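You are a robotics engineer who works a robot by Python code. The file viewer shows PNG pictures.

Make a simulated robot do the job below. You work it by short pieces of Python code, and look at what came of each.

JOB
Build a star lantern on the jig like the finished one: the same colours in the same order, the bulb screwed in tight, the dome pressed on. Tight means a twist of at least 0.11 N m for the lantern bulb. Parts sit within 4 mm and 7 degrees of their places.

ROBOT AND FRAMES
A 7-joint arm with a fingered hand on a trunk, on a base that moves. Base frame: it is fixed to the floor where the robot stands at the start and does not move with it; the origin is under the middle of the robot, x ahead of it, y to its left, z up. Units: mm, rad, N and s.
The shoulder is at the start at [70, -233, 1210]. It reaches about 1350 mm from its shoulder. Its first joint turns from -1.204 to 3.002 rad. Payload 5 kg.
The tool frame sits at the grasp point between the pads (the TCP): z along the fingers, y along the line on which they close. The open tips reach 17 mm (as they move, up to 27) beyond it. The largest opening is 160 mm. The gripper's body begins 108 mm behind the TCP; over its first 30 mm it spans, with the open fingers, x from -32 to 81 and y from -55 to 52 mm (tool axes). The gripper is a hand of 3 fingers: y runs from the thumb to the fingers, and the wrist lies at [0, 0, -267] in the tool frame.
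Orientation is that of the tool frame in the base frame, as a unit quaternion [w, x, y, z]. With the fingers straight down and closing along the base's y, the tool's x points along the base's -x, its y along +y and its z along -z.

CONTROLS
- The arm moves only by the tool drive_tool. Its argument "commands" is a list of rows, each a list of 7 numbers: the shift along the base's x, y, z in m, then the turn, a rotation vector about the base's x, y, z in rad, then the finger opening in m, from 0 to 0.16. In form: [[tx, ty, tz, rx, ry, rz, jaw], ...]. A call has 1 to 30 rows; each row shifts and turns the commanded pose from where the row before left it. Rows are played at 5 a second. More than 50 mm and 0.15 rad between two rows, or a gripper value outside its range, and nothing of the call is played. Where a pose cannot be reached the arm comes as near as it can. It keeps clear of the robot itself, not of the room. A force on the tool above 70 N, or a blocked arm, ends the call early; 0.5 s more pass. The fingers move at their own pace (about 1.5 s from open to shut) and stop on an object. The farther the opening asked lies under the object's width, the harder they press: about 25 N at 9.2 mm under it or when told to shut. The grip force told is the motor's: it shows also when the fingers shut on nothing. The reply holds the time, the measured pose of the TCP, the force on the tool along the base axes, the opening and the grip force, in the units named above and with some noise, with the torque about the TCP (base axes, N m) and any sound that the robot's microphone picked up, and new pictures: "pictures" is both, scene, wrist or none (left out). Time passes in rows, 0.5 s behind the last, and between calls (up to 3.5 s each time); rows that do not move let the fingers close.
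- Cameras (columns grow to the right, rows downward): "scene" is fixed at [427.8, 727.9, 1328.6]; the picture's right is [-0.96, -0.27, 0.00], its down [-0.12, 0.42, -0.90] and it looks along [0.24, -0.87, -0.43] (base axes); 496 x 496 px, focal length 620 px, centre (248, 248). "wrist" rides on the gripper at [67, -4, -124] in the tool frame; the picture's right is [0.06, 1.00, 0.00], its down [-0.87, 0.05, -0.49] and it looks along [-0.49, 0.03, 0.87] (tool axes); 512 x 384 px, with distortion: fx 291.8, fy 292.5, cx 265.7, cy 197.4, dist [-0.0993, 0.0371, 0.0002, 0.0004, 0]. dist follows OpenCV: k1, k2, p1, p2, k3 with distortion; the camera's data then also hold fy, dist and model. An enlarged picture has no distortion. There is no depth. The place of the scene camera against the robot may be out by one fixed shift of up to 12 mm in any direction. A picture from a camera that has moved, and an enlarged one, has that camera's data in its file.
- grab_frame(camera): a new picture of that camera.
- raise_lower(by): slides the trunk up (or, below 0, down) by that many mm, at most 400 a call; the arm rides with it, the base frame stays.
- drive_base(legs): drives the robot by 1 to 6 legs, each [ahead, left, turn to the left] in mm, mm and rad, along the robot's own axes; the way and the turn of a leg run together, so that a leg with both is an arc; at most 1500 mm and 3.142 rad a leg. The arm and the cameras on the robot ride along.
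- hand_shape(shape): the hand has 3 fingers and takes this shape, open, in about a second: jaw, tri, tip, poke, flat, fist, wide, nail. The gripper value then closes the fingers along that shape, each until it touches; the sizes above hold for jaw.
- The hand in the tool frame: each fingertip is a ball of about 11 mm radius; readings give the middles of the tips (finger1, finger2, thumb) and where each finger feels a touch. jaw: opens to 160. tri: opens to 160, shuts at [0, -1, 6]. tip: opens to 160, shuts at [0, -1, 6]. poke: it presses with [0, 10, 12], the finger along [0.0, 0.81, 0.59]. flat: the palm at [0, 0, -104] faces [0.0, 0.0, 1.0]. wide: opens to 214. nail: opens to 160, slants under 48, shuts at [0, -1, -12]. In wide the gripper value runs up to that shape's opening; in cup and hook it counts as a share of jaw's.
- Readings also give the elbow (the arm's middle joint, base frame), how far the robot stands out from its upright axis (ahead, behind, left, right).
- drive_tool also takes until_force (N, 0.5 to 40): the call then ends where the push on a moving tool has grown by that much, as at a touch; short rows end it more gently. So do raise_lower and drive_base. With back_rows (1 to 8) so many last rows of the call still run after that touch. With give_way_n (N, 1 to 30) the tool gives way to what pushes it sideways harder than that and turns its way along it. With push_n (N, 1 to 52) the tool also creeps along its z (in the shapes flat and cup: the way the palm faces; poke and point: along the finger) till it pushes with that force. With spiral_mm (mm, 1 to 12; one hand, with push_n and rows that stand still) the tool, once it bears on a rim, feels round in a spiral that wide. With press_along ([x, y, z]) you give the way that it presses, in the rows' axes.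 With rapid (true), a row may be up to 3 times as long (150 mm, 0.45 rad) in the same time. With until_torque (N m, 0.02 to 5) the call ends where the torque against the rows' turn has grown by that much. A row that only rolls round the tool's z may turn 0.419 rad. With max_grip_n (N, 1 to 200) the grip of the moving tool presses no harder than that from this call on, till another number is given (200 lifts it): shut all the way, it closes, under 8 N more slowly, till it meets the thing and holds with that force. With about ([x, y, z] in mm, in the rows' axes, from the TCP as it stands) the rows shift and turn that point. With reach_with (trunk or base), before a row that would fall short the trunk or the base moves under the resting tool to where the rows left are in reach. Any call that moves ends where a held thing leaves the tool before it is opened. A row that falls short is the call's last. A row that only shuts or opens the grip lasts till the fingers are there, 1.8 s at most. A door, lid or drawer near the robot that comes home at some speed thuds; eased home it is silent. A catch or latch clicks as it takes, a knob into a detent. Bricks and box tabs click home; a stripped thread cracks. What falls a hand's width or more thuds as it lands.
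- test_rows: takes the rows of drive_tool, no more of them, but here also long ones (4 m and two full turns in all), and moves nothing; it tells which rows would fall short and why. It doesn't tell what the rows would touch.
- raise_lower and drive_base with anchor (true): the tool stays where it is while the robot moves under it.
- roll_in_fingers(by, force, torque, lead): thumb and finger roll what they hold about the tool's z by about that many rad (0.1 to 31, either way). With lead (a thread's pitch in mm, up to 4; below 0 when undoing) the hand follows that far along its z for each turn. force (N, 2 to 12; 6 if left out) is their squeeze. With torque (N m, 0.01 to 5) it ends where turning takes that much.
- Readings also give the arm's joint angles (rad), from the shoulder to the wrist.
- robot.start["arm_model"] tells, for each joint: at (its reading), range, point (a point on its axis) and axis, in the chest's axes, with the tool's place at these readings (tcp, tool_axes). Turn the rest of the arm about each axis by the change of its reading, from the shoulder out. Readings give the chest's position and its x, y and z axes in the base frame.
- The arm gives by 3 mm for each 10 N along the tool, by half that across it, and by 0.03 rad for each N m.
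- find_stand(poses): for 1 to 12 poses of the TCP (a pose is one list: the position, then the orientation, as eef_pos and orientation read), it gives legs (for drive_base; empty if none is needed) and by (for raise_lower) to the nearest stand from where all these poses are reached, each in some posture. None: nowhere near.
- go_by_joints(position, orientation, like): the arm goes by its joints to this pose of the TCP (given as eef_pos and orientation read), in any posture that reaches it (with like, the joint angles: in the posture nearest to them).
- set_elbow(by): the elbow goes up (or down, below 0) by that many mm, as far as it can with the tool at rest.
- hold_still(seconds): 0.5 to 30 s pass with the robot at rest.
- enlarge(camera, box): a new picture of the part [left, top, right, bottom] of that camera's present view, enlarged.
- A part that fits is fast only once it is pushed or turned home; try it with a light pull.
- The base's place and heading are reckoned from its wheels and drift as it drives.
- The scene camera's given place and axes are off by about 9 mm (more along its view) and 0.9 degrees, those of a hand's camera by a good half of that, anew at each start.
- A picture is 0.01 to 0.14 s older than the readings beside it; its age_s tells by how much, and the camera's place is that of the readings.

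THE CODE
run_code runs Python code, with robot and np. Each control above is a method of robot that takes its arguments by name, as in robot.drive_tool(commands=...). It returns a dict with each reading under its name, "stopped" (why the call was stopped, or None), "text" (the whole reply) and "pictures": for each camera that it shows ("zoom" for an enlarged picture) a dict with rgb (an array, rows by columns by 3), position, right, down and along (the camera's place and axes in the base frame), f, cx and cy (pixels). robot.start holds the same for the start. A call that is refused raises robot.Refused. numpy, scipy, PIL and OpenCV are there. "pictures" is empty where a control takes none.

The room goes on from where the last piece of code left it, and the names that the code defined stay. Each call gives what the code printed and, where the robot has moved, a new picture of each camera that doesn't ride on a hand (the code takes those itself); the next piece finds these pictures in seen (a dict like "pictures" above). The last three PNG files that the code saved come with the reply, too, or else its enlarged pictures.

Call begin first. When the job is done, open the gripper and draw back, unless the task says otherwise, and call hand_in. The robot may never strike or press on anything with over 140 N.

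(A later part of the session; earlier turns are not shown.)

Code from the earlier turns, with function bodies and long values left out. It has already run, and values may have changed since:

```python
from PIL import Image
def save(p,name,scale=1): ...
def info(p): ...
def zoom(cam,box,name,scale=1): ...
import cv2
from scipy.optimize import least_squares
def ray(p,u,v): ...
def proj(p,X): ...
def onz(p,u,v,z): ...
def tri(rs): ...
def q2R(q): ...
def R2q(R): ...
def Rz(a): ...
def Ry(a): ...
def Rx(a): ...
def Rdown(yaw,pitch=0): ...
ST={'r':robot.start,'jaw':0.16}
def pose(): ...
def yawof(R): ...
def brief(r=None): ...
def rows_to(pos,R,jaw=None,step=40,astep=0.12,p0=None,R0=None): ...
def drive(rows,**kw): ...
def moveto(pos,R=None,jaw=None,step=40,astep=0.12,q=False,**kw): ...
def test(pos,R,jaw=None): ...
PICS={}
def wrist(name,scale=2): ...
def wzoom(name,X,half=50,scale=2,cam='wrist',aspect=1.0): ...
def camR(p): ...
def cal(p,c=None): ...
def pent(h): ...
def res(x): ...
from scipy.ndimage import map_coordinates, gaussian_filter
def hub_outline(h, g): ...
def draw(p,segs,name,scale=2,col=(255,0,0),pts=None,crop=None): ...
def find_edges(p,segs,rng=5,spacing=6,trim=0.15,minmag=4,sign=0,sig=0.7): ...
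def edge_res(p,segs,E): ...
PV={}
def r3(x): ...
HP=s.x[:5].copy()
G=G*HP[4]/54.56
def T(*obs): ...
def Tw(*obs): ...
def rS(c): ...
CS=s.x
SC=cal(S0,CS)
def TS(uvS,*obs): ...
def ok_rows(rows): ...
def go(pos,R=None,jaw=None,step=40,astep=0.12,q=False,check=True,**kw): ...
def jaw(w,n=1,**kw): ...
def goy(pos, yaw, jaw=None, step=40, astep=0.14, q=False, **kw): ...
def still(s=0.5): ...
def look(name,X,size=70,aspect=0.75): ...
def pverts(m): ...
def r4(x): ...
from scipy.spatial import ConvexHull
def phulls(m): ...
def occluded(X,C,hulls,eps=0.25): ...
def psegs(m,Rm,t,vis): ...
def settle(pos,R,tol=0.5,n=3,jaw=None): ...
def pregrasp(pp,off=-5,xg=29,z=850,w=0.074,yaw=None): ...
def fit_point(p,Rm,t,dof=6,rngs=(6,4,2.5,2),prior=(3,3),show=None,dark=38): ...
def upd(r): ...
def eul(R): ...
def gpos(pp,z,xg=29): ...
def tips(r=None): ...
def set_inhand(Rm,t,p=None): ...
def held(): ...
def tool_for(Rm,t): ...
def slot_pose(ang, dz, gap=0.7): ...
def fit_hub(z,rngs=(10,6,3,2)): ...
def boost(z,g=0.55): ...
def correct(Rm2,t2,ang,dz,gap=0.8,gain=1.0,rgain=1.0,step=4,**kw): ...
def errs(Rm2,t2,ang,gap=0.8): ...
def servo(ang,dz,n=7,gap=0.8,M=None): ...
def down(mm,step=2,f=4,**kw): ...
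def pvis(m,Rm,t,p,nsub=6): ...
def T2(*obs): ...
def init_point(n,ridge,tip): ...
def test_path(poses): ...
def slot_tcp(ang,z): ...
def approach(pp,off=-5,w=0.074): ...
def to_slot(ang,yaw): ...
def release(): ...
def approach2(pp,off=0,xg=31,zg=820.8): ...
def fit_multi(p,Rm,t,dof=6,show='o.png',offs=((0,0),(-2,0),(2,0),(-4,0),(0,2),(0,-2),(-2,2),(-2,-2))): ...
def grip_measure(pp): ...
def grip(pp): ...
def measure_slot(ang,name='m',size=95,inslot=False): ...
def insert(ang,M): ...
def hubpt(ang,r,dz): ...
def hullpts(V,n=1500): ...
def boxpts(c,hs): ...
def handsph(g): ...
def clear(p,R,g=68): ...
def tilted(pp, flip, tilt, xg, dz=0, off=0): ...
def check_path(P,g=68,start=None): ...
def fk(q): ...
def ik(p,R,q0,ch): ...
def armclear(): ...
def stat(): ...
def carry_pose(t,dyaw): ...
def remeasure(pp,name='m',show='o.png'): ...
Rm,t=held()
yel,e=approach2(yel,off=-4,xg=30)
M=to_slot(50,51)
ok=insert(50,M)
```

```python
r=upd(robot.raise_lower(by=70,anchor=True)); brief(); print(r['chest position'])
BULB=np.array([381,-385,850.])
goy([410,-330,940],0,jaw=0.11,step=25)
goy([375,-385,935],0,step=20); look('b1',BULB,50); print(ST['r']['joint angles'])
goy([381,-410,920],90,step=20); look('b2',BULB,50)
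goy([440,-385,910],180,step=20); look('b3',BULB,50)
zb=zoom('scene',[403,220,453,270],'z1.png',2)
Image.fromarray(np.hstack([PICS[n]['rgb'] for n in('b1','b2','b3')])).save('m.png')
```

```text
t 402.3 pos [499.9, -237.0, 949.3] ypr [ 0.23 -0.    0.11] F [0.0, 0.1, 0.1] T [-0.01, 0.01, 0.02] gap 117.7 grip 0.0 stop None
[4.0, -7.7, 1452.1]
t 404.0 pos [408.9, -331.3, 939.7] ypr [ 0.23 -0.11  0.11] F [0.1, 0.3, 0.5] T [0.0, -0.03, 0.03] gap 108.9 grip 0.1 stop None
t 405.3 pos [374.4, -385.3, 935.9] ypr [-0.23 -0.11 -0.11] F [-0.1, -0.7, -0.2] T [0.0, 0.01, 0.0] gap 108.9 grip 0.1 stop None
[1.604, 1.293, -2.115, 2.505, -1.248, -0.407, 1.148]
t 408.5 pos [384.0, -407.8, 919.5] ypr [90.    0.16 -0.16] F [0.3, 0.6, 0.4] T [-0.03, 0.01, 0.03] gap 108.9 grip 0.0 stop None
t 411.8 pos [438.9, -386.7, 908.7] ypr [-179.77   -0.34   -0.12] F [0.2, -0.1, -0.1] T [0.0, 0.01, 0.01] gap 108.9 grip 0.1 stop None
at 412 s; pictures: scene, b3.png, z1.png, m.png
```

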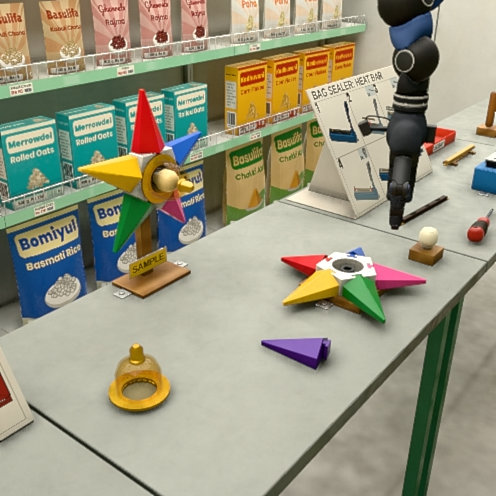

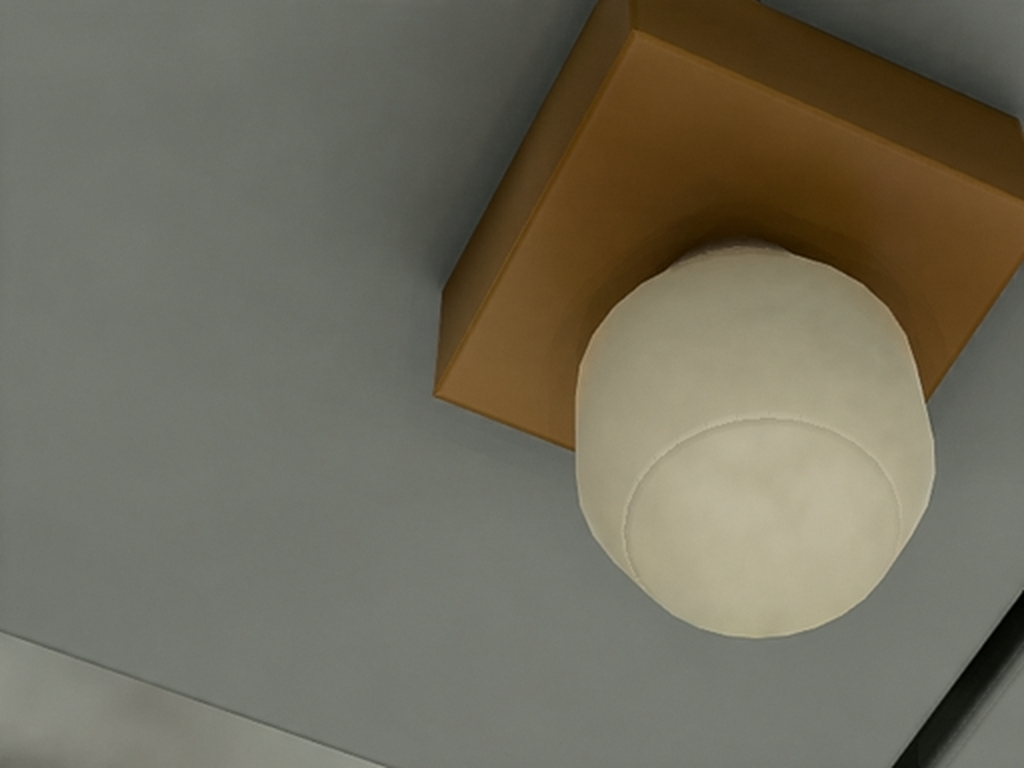

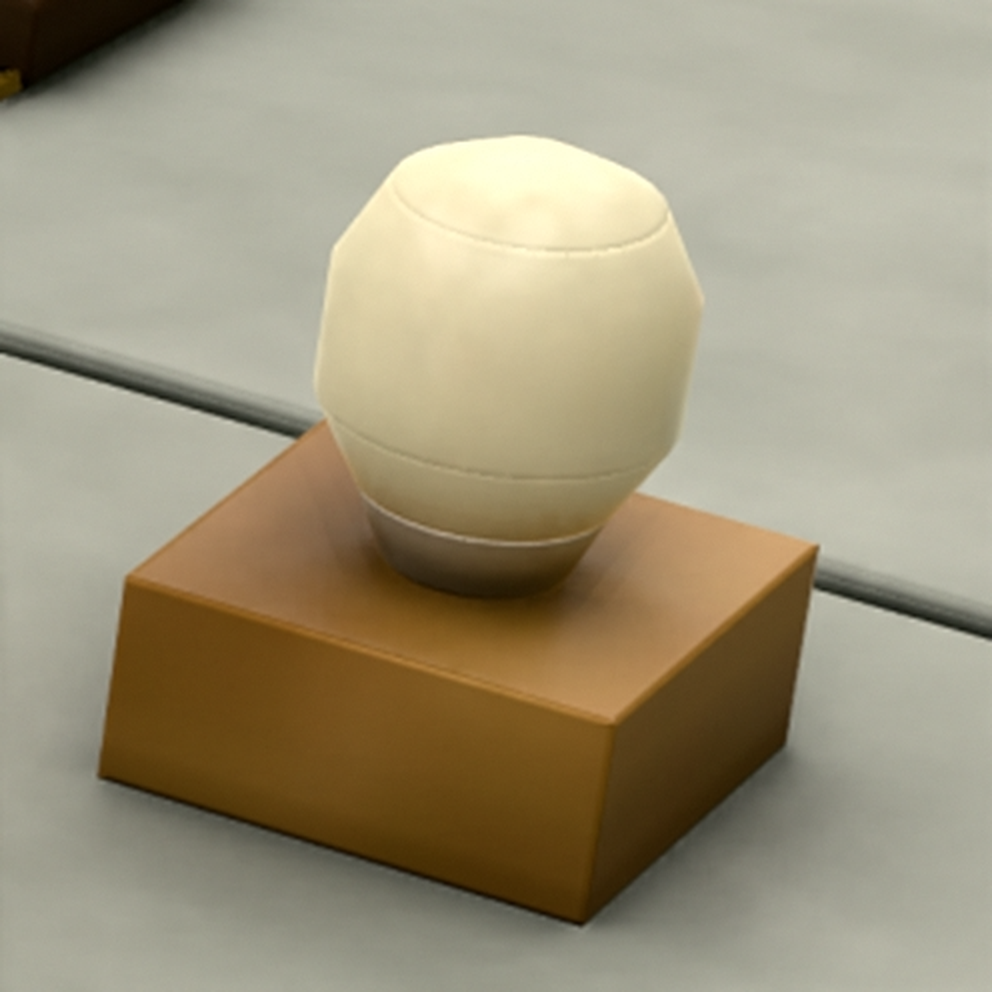

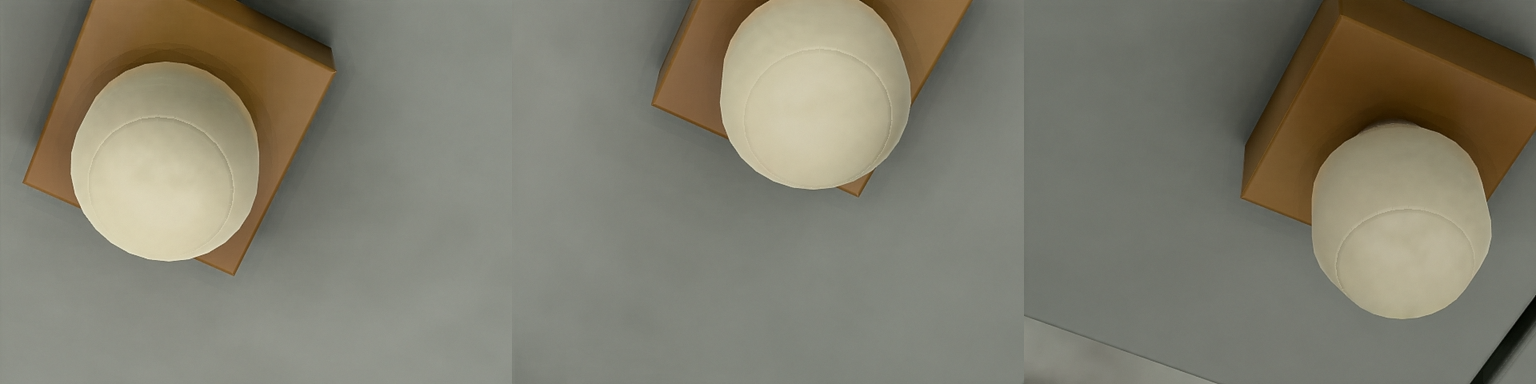

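```python
c=T(('b1',161,186),('b2',306,118),('b3',381,268)); print('top ring',c)
k1=T(('b1',335,71),('b2',347,196)); k2=T(('b1',234,275),('b2',140,104),('b3',637/2,31/2)); print(k1,k2)
for lab,obs in dict(a=(('b1',335,71),('b2',140,104)),b=(('b1',335,71),('b3',433/2,396/2)),c=(('b1',234,275),('b2',140,104)),d=(('b1',234,275),('b3',637/2,31/2)),e=(('b2',347,196),('b3',433/2,396/2))).items(): print(lab,T(*obs))
B0=c[0]
ps=cal(zb,CS); print(proj(ps,B0)*2)
o,d=ray(ps,531/2,203/2); dist=np.linalg.norm(B0-o); sh=B0-(o+d*dist); ps['position']=ps['position']+sh; print('shift',sh)
n=d.copy(); n[2]=0; n/=np.linalg.norm(n)
def side(u,v):
    o,d=ray(ps,u/2,v/2); X=o+d*((B0-o)@n/(d@n)); return round(float(np.cross(n,X-B0)[2]),1),round(float(X[2]),1)
for uv in [(393,183),(668,212),(333,248),(704,298),(314,383),(678,441),(363,497),(603,528),(382,556),(562,578)]: print(uv,side(*uv))
```

```text
top ring (array([ 375.4 , -405.9 ,  864.93]), [1.6, 0.7, 1.0])
(array([ 362.04, -372.52,  823.99]), [0.8, 0.8]) (array([ 407.9 , -392.21,  826.36]), [1.8, 0.6, 1.2])
a (array([ 403.47, -355.98,  707.89]), [15.6, 15.6])
b (array([ 362.09, -373.38,  826.84]), [1.2, 1.2])
c (array([ 408.65, -391.03,  823.41]), [0.9, 0.9])
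d (array([ 407.98, -391.92,  827.05]), [1.5, 1.5])
e (array([ 361.88, -374.47,  826.53]), [0.1, 0.1])
[[571.26 181.37]]
shift [-3.38 -0.88  2.33]
(393, 183) (12.8, 865.2)
(668, 212) (-12.5, 865.8)
(333, 248) (17.5, 857.6)
(704, 298) (-16.9, 857.5)
(314, 383) (17.5, 843.3)
(678, 441) (-16.6, 842.4)
(363, 497) (11.4, 832.1)
(603, 528) (-11.0, 832.2)
(382, 556) (8.9, 826.1)
(562, 578) (-7.9, 826.4)
at 412 s; pictures: none, as the robot has not moved
```

```python
print('socket',T(('h9',528/2,389/2),('h8',546/2,402/2),('h7',785-512,597-384),('h4',789-512,194),('h6',260,608-384)))
for u,v in ((605,389),(576,389),(708,389)): X=onz(cal(PICS['h9'],PV['h9']),u/2,v/2,841 if u<700 else 851); print(np.linalg.norm(X[:2]-HP[:2]))
def circ(c,r,axis=(0,0,1),n=36):
    ax=np.array(axis,float); ax/=np.linalg.norm(ax); a=np.cross(ax,[1,0,0]); a/=np.linalg.norm(a); b=np.cross(ax,a)
    th=np.linspace(0,2*np.pi,n+1); P=np.array(c)+r*(np.outer(np.cos(th),a)+np.outer(np.sin(th),b)); return np.stack([P[:-1],P[1:]],1)
BULB=np.array([375.4,-405.9,850.])
Rb=Rdown(180); tcpb=BULB+Rb@[0,1.5,0]; 
goy([tcpb[0],tcpb[1],900],180,jaw=0.056,step=15)
z=look('b4',BULB,60)
draw(cal(z),np.concatenate([circ(BULB+[0,0,15],12.7),circ(BULB+[0,0,7.5],17.2),circ(BULB+[0,0,-7.2],17.2)]),'o.png')
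print(ST['r']['joint angles'])
```

```text
socket (array([ 509.65, -239.23,  843.9 ]), [0.1, 0.2, 0.1, 0.2, 0.0])
12.673733039131783
7.973015059789951
27.840777802128095
t 413.7 pos [376.0, -407.2, 901.6] ypr [-180.      0.23    0.23] F [1.0, -1.3, 0.8] T [0.0, -0.01, -0.04] gap 57.3 grip 0.0 stop None
[1.599, 1.33, -2.19, 2.447, -1.162, -0.449, -2.119]
at 414 s; pictures: scene, b4.png, o.png
```

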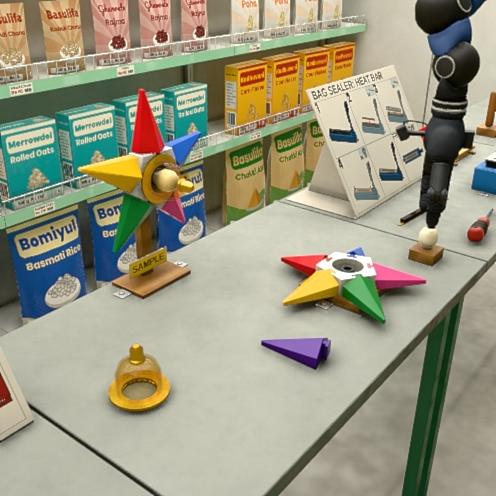

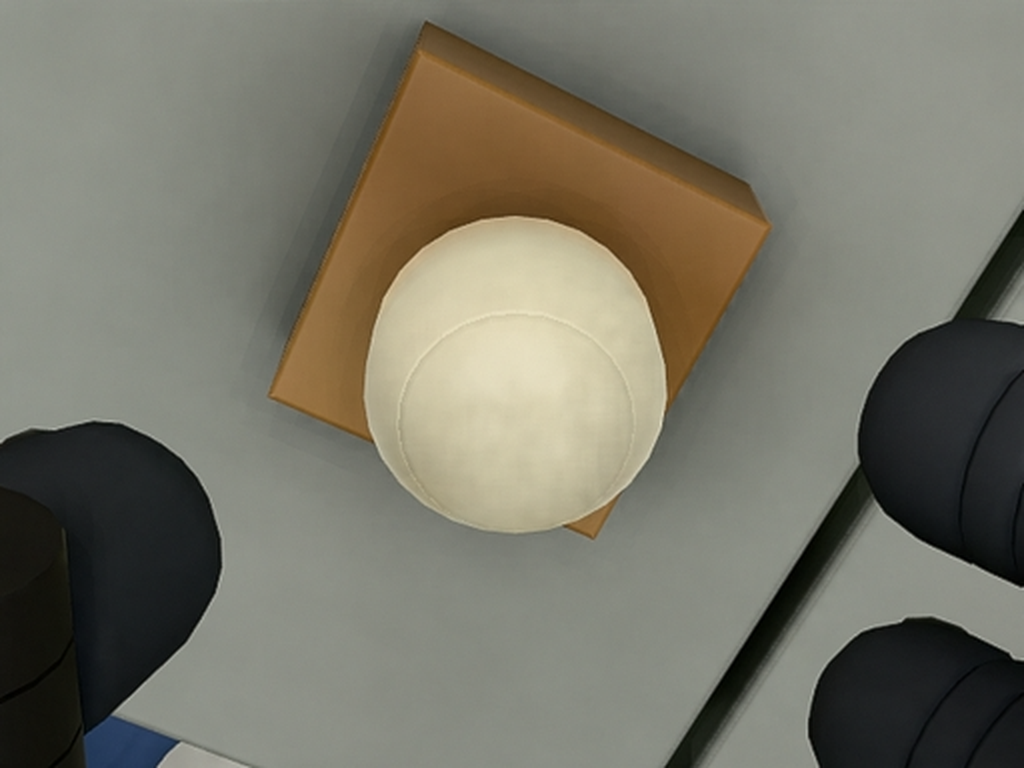

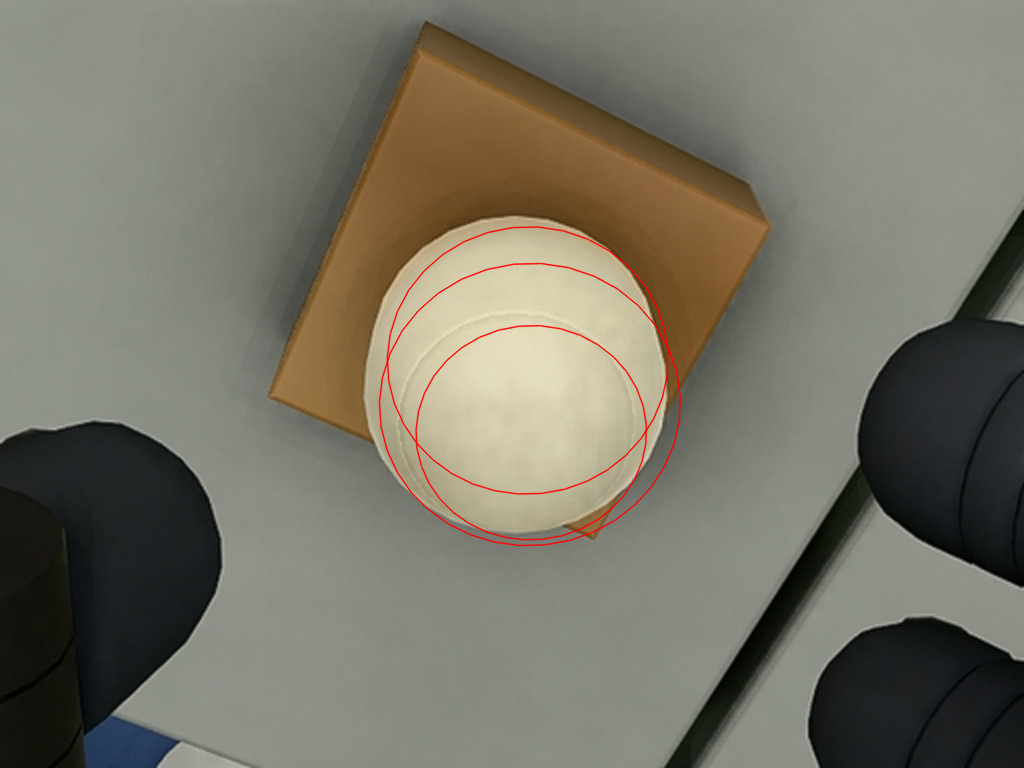

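```python
BPROF=[(15,12.8),(7.5,17.2),(-7.2,17.2),(-17.8,11.2)]
def bulb_rings(c,ax=(0,0,1)):
    ax=np.array(ax,float); ax/=np.linalg.norm(ax); return [circ(np.array(c)+h*ax,r,ax,60) for h,r in BPROF]
def hull_dist(P,Q):
    H=ConvexHull(P).equations; return (Q@H[:,:2].T+H[:,2]).max(1)
def fit_bulb(p,c0,ax=(0,0,1),fixz=False,show='o.png',dark=45):
    c=np.array(c0,float); g=p['rgb'].astype(float).max(2); dk=cv2.dilate((cv2.GaussianBlur(g,(0,0),1.5)<dark).astype(np.uint8),np.ones((7,7),np.uint8))
    img=gaussian_filter(p['rgb'].astype(float),(0.8,0.8,0)); lum=img[...,1]
    for rg in (14,8,4,3):
        P=proj(p,np.vstack([r[:,0] for r in bulb_rings(c,ax)])); H=ConvexHull(P); V=P[H.vertices]; cen=V.mean(0); Q=[]
        for a in np.linspace(0,2*np.pi,90,endpoint=False):
            n=np.array([np.cos(a),np.sin(a)]); Eq=H.equations; den=Eq[:,:2]@n; tt=np.min(np.where(den>1e-6,-(Eq[:,:2]@cen+Eq[:,2])/np.maximum(den,1e-6),1e9))
            ks=tt+np.arange(-rg,rg+.01,0.25); L=cen+ks[:,None]*n
            if L.min()<2 or L[:,0].max()>lum.shape[1]-3 or L[:,1].max()>lum.shape[0]-3: continue
            pr=map_coordinates(lum,[L[:,1]-.5,L[:,0]-.5],order=1); d=pr[:-4]-pr[4:]; j=np.argmax(d); q=L[j+2]
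            if d[j]>4 and 0<j<len(d)-1 and not dk[int(q[1]),int(q[0])]: Q.append(q)
        Q=np.array(Q)
        s=least_squares(lambda x:np.concatenate([hull_dist(proj(p,np.vstack([r[:,0] for r in bulb_rings(x,ax)])),Q)/0.4,[(x[2]-c0[2])/(0.1 if fixz else 2)]]),c,loss='cauchy',f_scale=max(1,rg/2),diff_step=1e-5); c=s.x
    r=abs(s.fun[:-1])*0.4
    if show: draw(p,np.concatenate(bulb_rings(c,ax)),show,pts=Q)
    return c,(len(r),round(float(np.median(r)),2))
c,q=fit_bulb(cal(z),BULB); print(c,q); c,q=fit_bulb(cal(z),BULB,fixz=True); print(c,q); BULB=c
tcpb=BULB+Rb@[0,1.5,0]
go([tcpb[0],tcpb[1],875],Rb,step=5,until_force=3)
z=look('b4',BULB,60); c,q=fit_bulb(cal(z),BULB,fixz=True); print(c,q); BULB=c; tcpb=BULB+Rb@[0,1.5,0]
go([tcpb[0],tcpb[1],856],Rb,step=4,until_force=3)
z=look('b4',BULB,60); c,q=fit_bulb(cal(z),BULB); p,R=pose(); print(c,q,'in tool',R.T@(c-p))
```

```text
[ 376.34 -404.19  848.81] (90, 0.29)
[ 376.36 -404.19  848.85] (90, 0.28)
t 415.9 pos [377.4, -403.9, 874.1] ypr [180.     0.11  -0.11] F [0.2, 0.0, 0.0] T [-0.01, 0.02, -0.04] gap 55.6 grip 0.1 stop None
[ 375.01 -406.29  849.79] (90, 0.51)
t 417.7 pos [374.4, -408.9, 855.6] ypr [-179.89    0.11    0.  ] F [0.0, 0.4, 0.2] T [-0.02, 0.03, -0.02] gap 55.6 grip 0.0 stop None
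[ 376.38 -404.93  850.8 ] (90, 0.4) in tool [ 3.38 -5.35  6.12]
at 418 s; pictures: scene, b4.png, o.png
```

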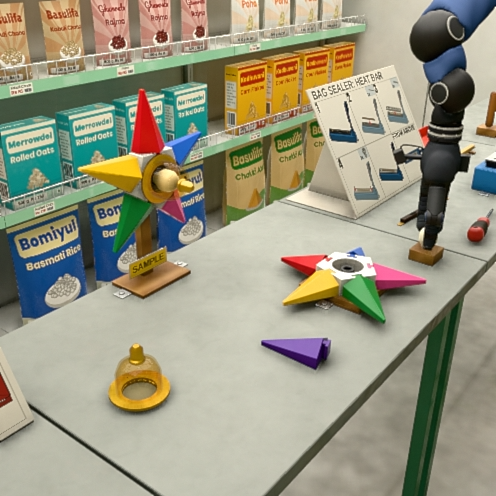

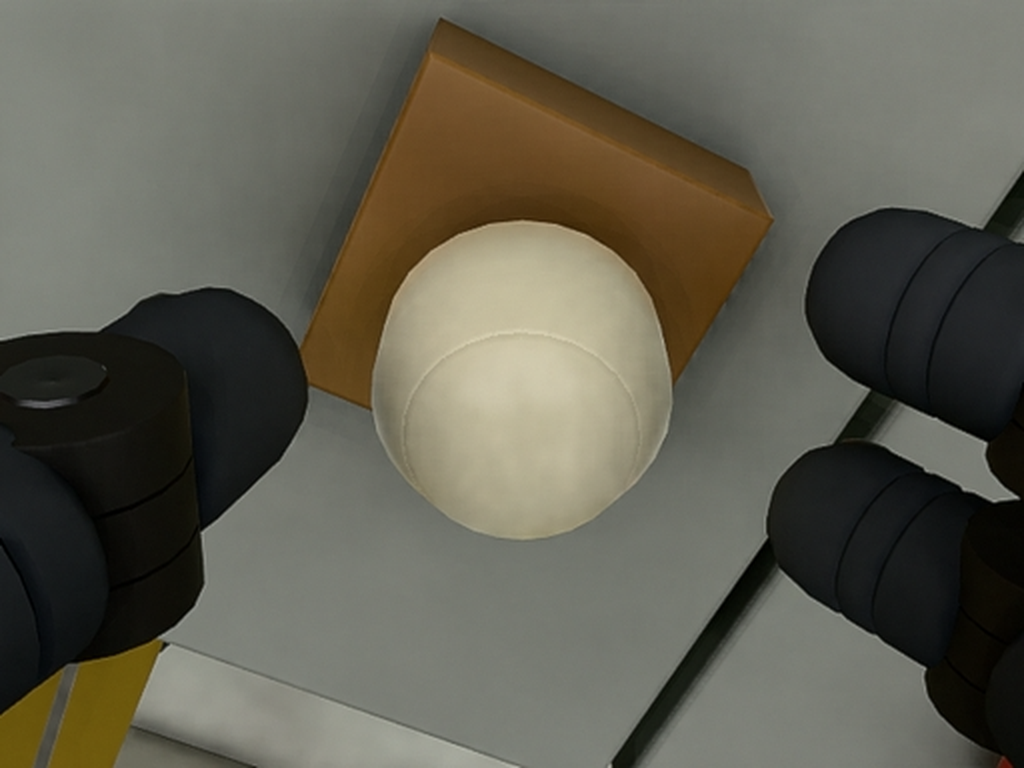

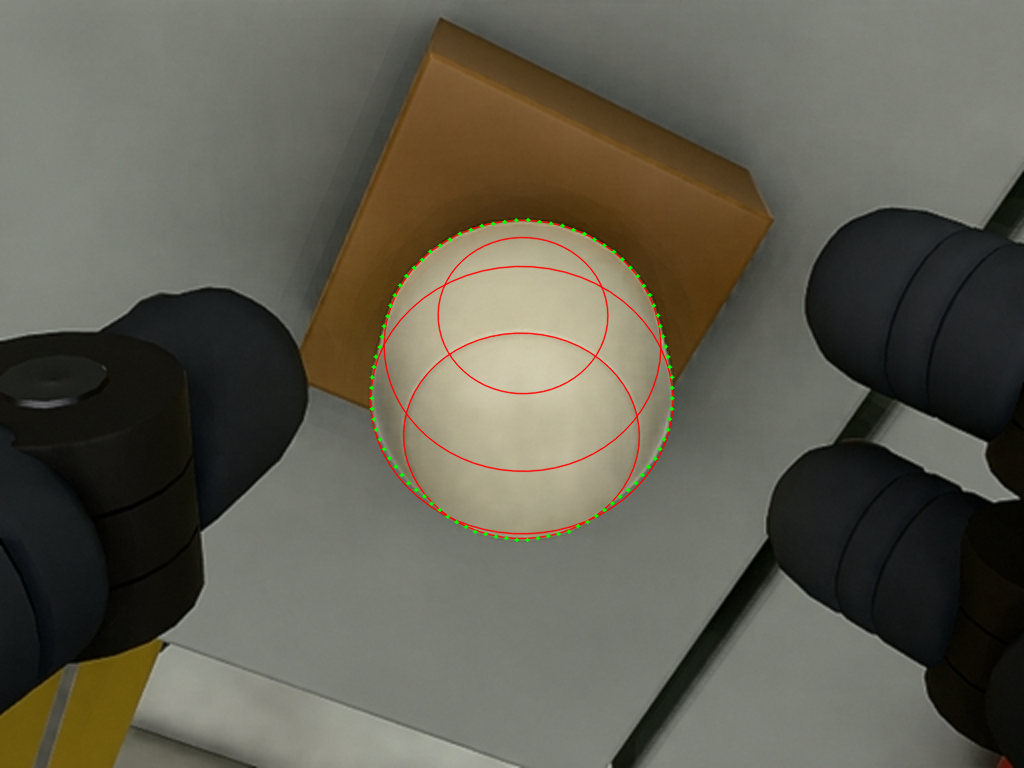

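```python
for i in range(5):
    p,R=pose(); e=R.T@(c-p)-[0,0.6,5.5]
    if abs(e[0])<0.45 and abs(e[1])<0.6 and abs(e[2])<1.2: break
    d=R@e*0.8; drive([list(d/2000)+[0,0,0,ST['jaw']]]*2+[[0]*6+[ST['jaw']]])
    z=look('b4',c,60); c,q=fit_bulb(cal(z),c); p,R=pose(); print(c,q,'in tool',R.T@(c-p))
jaw(0.042,2); tips(); jaw(0.0,4,max_grip_n=4); tips(); jaw(0.0,3,max_grip_n=12); tips()
z=look('b4',c,60); c,q=fit_bulb(cal(z),c); p,R=pose(); print(c,q,'in tool',R.T@(c-p)); BH=R.T@(c-p); print(ST['r']['mean force'])
```

```text
[ 375.78 -405.84  849.95] (90, 0.38) in tool [-0.03  0.95  6.05]
gap 40.4 grip 0.1 tips [[15.8, 32.5, 7.0], [-15.1, 32.2, 6.6], [-0.3, -32.6, 4.5]] touch None F [-0.2, -0.1, -0.5] T [0.03, -0.01, -0.02] pos [375.9, -404.9, 856.0]
gap 25.2 grip 3.3 tips [[15.7, 23.1, 7.2], [-15.6, 24.3, 7.4], [0.1, -25.8, 5.7]] touch [[11.0, 15.0, 6.5], [-10.3, 16.6, 6.8], [-1.2, -16.2, 4.4]] F [0.3, 0.7, 0.6] T [-0.03, 0.03, 0.0] pos [375.9, -404.9, 855.9]
gap 25.5 grip 10.4 tips [[15.2, 21.8, 6.4], [-15.6, 24.3, 7.4], [0.3, -24.9, 4.2]] touch [[10.2, 13.5, 7.0], [-10.6, 16.9, 6.0], [-1.7, -15.7, 4.9]] F [0.4, -0.1, -0.5] T [-0.02, 0.0, -0.02] pos [375.8, -404.9, 855.9]
[ 375.74 -406.41  851.07] (51, 0.32) in tool [-0.07  1.52  4.83]
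[0.15, 0.35, -0.05]
at 423 s; pictures: scene, b4.png, o.png
```

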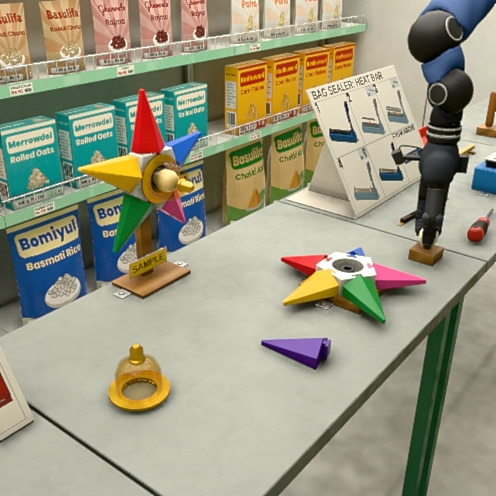

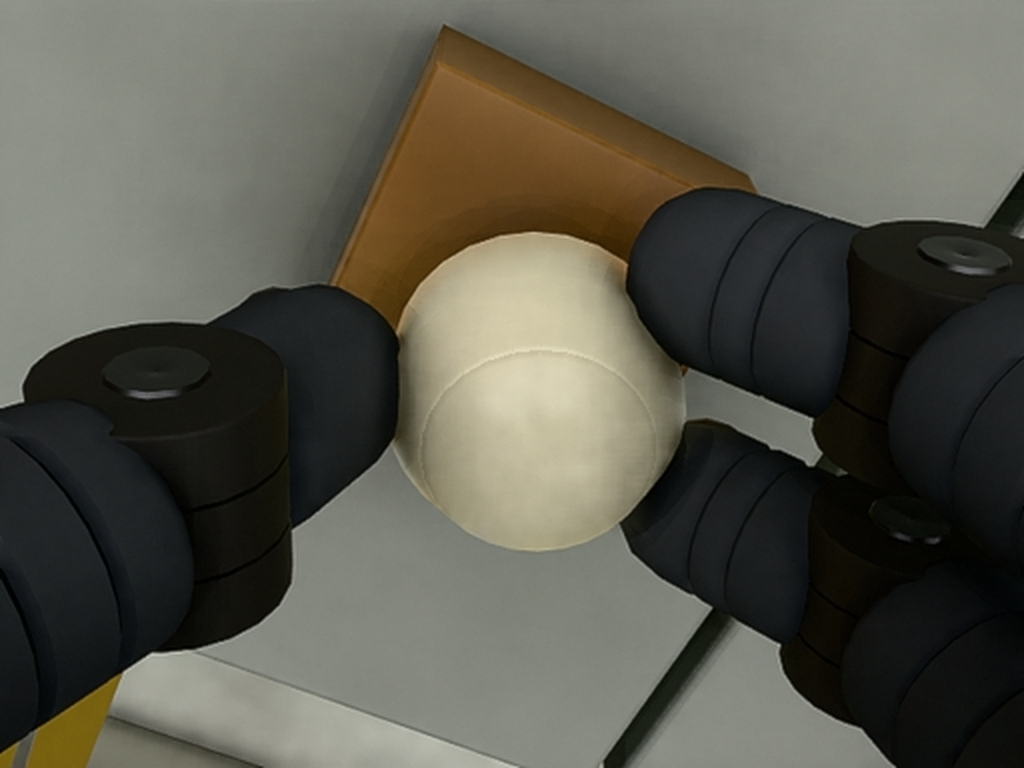

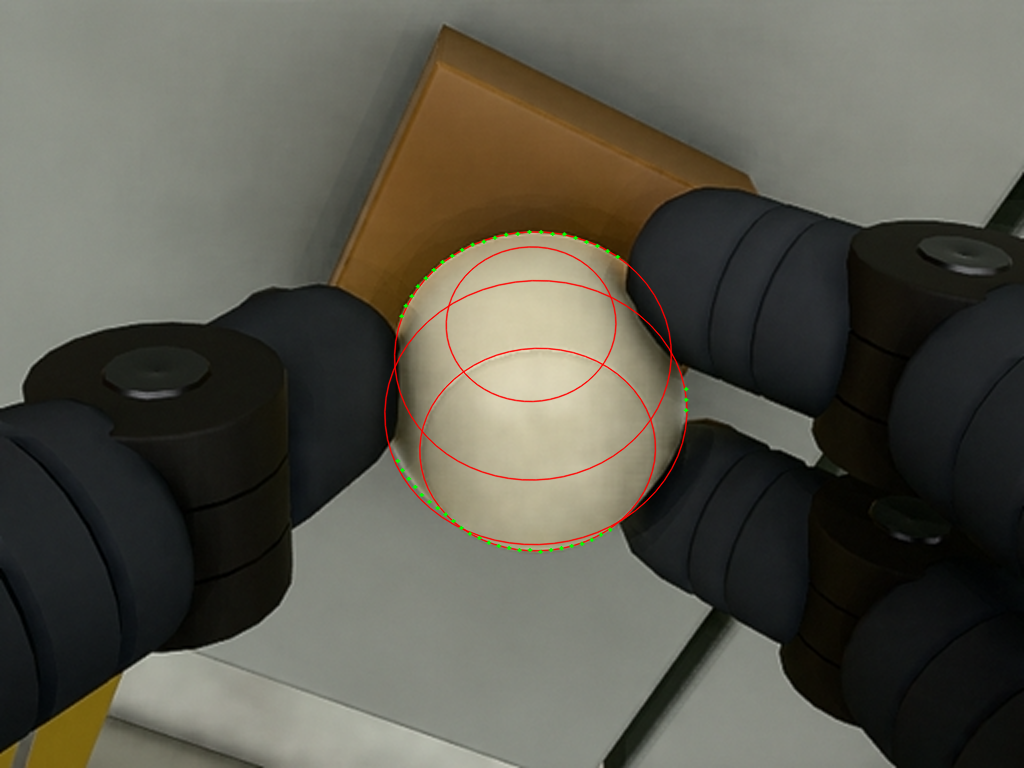

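```python
r=drive([[0,0,0.003,0,0,0,0.0]]*12,until_force=4); brief(); tips()
def szoom(X,half,name,scale=2):
    u,v=proj(SC,X)[0]; u=int(min(max(u,half),496-half)); v=int(min(max(v,half),496-half))
    return zoom('scene',[u-half,v-half,u+half,v+half],name,scale)
zb2=szoom(pose()[0]-[0,0,35],42,'z1.png')
look('b5',pose()[0]-[0,0,30],60);
```

```text
t 426.0 pos [377.2, -403.2, 892.4] ypr [180.     0.11  -0.11] F [-0.1, 0.3, 0.5] T [0.06, 0.0, 0.02] gap 25.5 grip 10.1 stop None
gap 25.5 grip 10.1 tips [[15.2, 21.8, 6.4], [-14.6, 23.1, 7.2], [0.3, -24.9, 4.2]] touch [[10.2, 14.4, 5.9], [-11.5, 17.4, 5.6], [-2.2, -17.1, 5.0]] F [-0.1, 0.3, 0.5] T [0.06, 0.0, 0.02] pos [377.2, -403.2, 892.4]
at 427 s; pictures: scene, z1.png, b5.png
```

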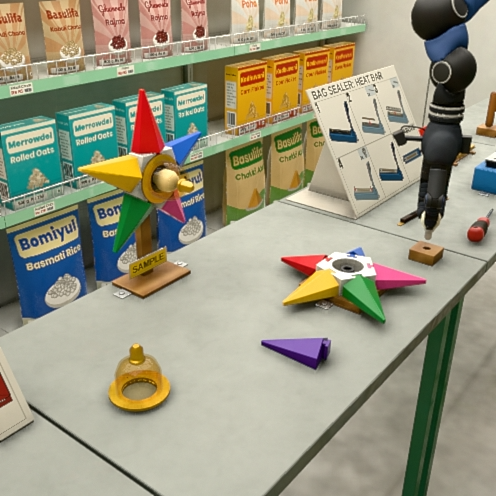

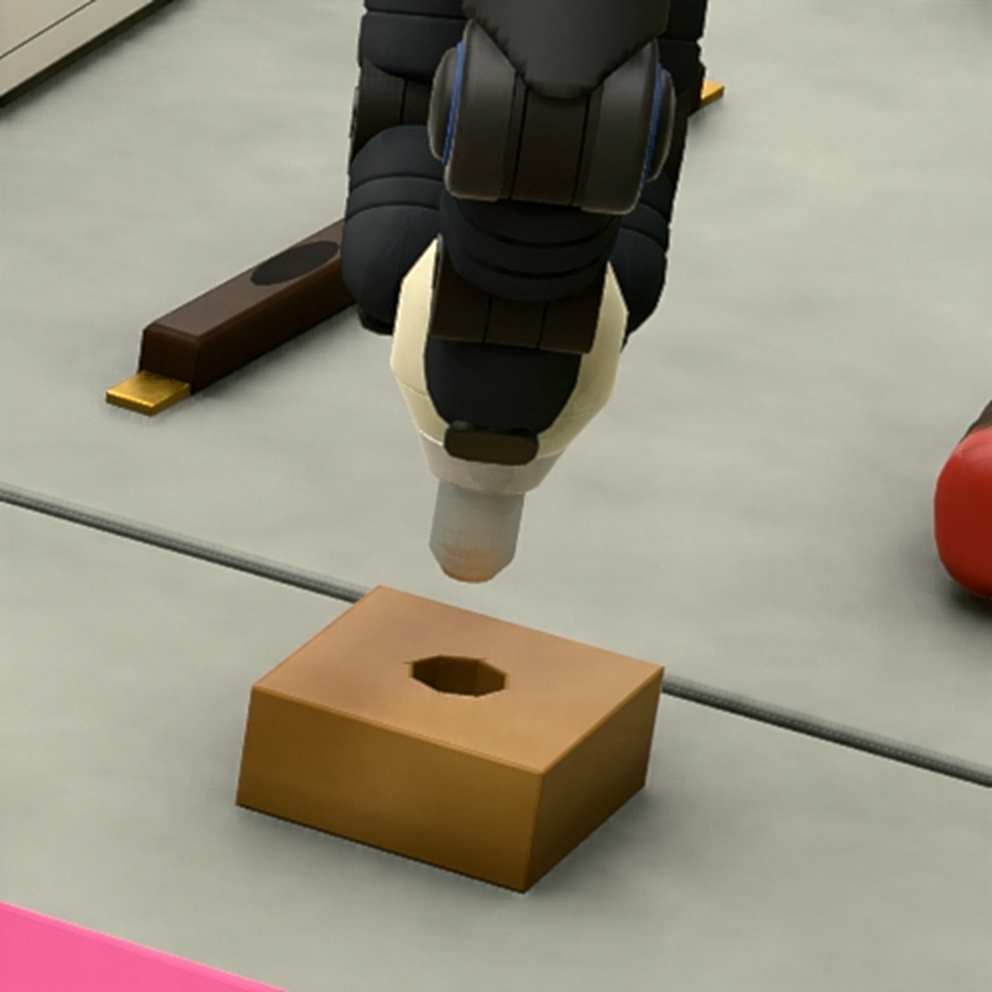

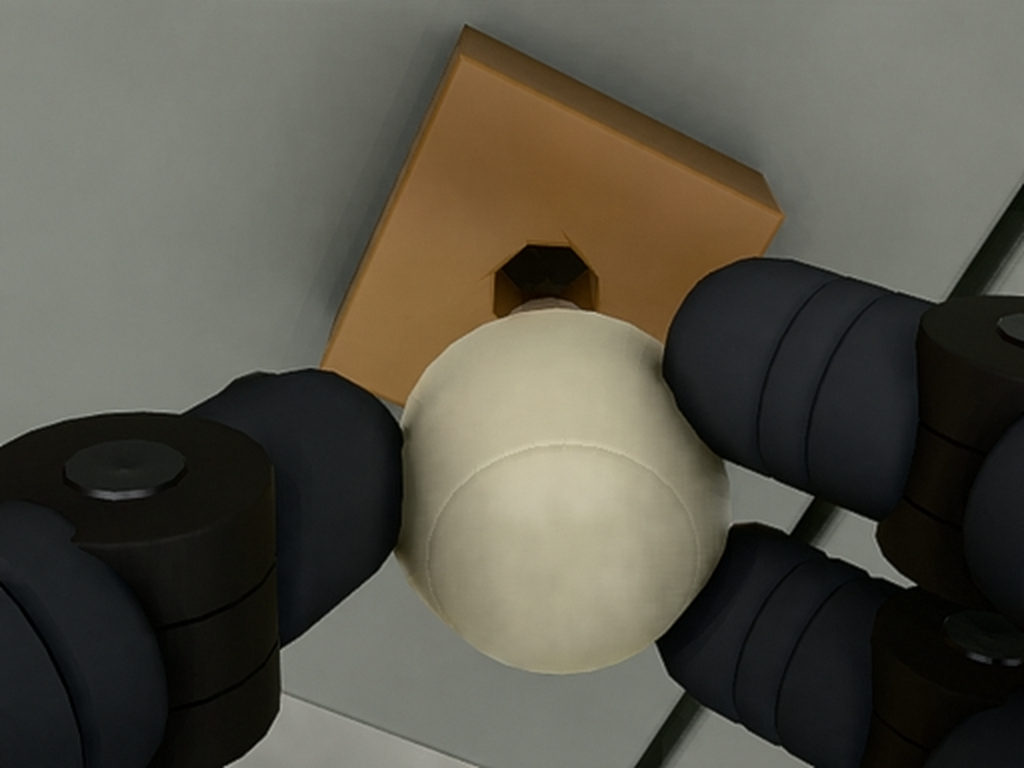

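```python
go(pose()[0]+[0,0,25],step=10)
goy([509.7,-239.3,925],90,step=20); still()
FULL=[(15,12.8),(7.5,17.2),(-7.2,17.2),(-17.8,11.2),(-24,8.3),(-24,6.3),(-35,6.3),(-38,4.2)]
def bulb_now():
    global BH
    p,R=pose(); z=look('bw',p+R@[0,0,25],75); p,R=pose()
    c,q=fit_bulb(cal(z),p+R@BH,-R[:,2],show=None); BH=R.T@(c-p)
    p2,d,qh,E=fit_hub(z); p1=cal(z); Rc=camR(p2)@camR(p1).T; c2=p2['position']+Rc@(c-p1['position']); ax=-Rc@R[:,2]
    print('in tool',BH,q,'rel hub',c2-HP[:3],'tip',c2-38*ax-HP[:3],'axis',np.degrees(ax[:2]),qh,d)
    draw(p2,np.concatenate([hub_outline(HP,G),circ([*HP[:2],843.9],7.9),circ([*HP[:2],843.9],12.5)]+[circ(c2+h*ax,r,ax) for h,r in FULL[:3]+FULL[-2:-1]]),'o.png',col=(255,0,0))
    return c2,ax
def scene_hubcal(zs):
    # shift the scene camera so that the hub outline fits
    segs=hub_outline(HP,G); x=np.zeros(2)
    for rg in (5,3,2):
        p=cal(zs,CS+[x[0],x[1],0,0,0,0]); E=find_edges(p,segs,rng=rg,spacing=3,minmag=10)
        x=least_squares(lambda x:edge_res(cal(zs,CS+[x[0],x[1],0,0,0,0]),segs,E)/0.3,x,loss='cauchy',diff_step=None).x
    return cal(zs,CS+[x[0],x[1],0,0,0,0]),x
def scene_check(c2,ax,name):
    zs=szoom(np.array([*HP[:2],c2[2]-28]),36,'tmp.png'); ps,x=scene_hubcal(zs); print('scene shift',x)
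    im=draw(ps,np.concatenate([hub_outline(HP,G),circ([*HP[:2],843.9],12.5)]+[circ(c2+h*ax,r,ax) for h,r in FULL]),None)
    raw=draw(ps,[],None); Image.fromarray(np.hstack([raw[:,200:800],im[:,200:800]])).save(name); return ps
c2,ax=bulb_now(); scene_check(c2,ax,'z1.png')
goy([509.7,-239.3,905],180,step=10); c2,ax=bulb_now(); scene_check(c2,ax,'z2.png');
```

```text
t 427.5 pos [377.5, -403.8, 916.4] ypr [180.     0.11  -0.11] F [-0.6, 0.7, 0.4] T [0.05, -0.04, 0.02] gap 25.5 grip 10.5 stop None
t 430.2 pos [510.2, -239.7, 924.7] ypr [90.    0.    0.32] F [-0.1, 0.0, -0.3] T [-0.02, -0.01, -0.01] gap 25.1 grip 12.2 stop None
in tool [-0.81  0.2   5.03] (43, 0.33) rel hub [-2.2  -0.85 69.93] tip [-2.45 -0.74 31.93] axis [ 0.37 -0.17] (124, 0.07, 0.97) [ 1.11 -0.73 -0.81 -0.02 -0.04  0.48]
scene shift [ 0.13 -0.51]
t 434.1 pos [509.1, -239.3, 905.4] ypr [179.77  -0.23  -0.23] F [0.6, 0.4, -0.4] T [0.01, 0.0, 0.03] gap 25.1 grip 12.0 stop None
in tool [-0.7   1.83  4.91] (30, 0.22) rel hub [ 0.62 -2.6  50.08] tip [ 0.44 -2.39 12.08] axis [ 0.28 -0.32] (133, 0.05, 0.97) [ 1.06 -1.09 -1.27 -0.05 -0.18  0.35]
scene shift [-0.06 -0.47]
at 435 s; pictures: scene, o.png, tmp.png, z2.png
```

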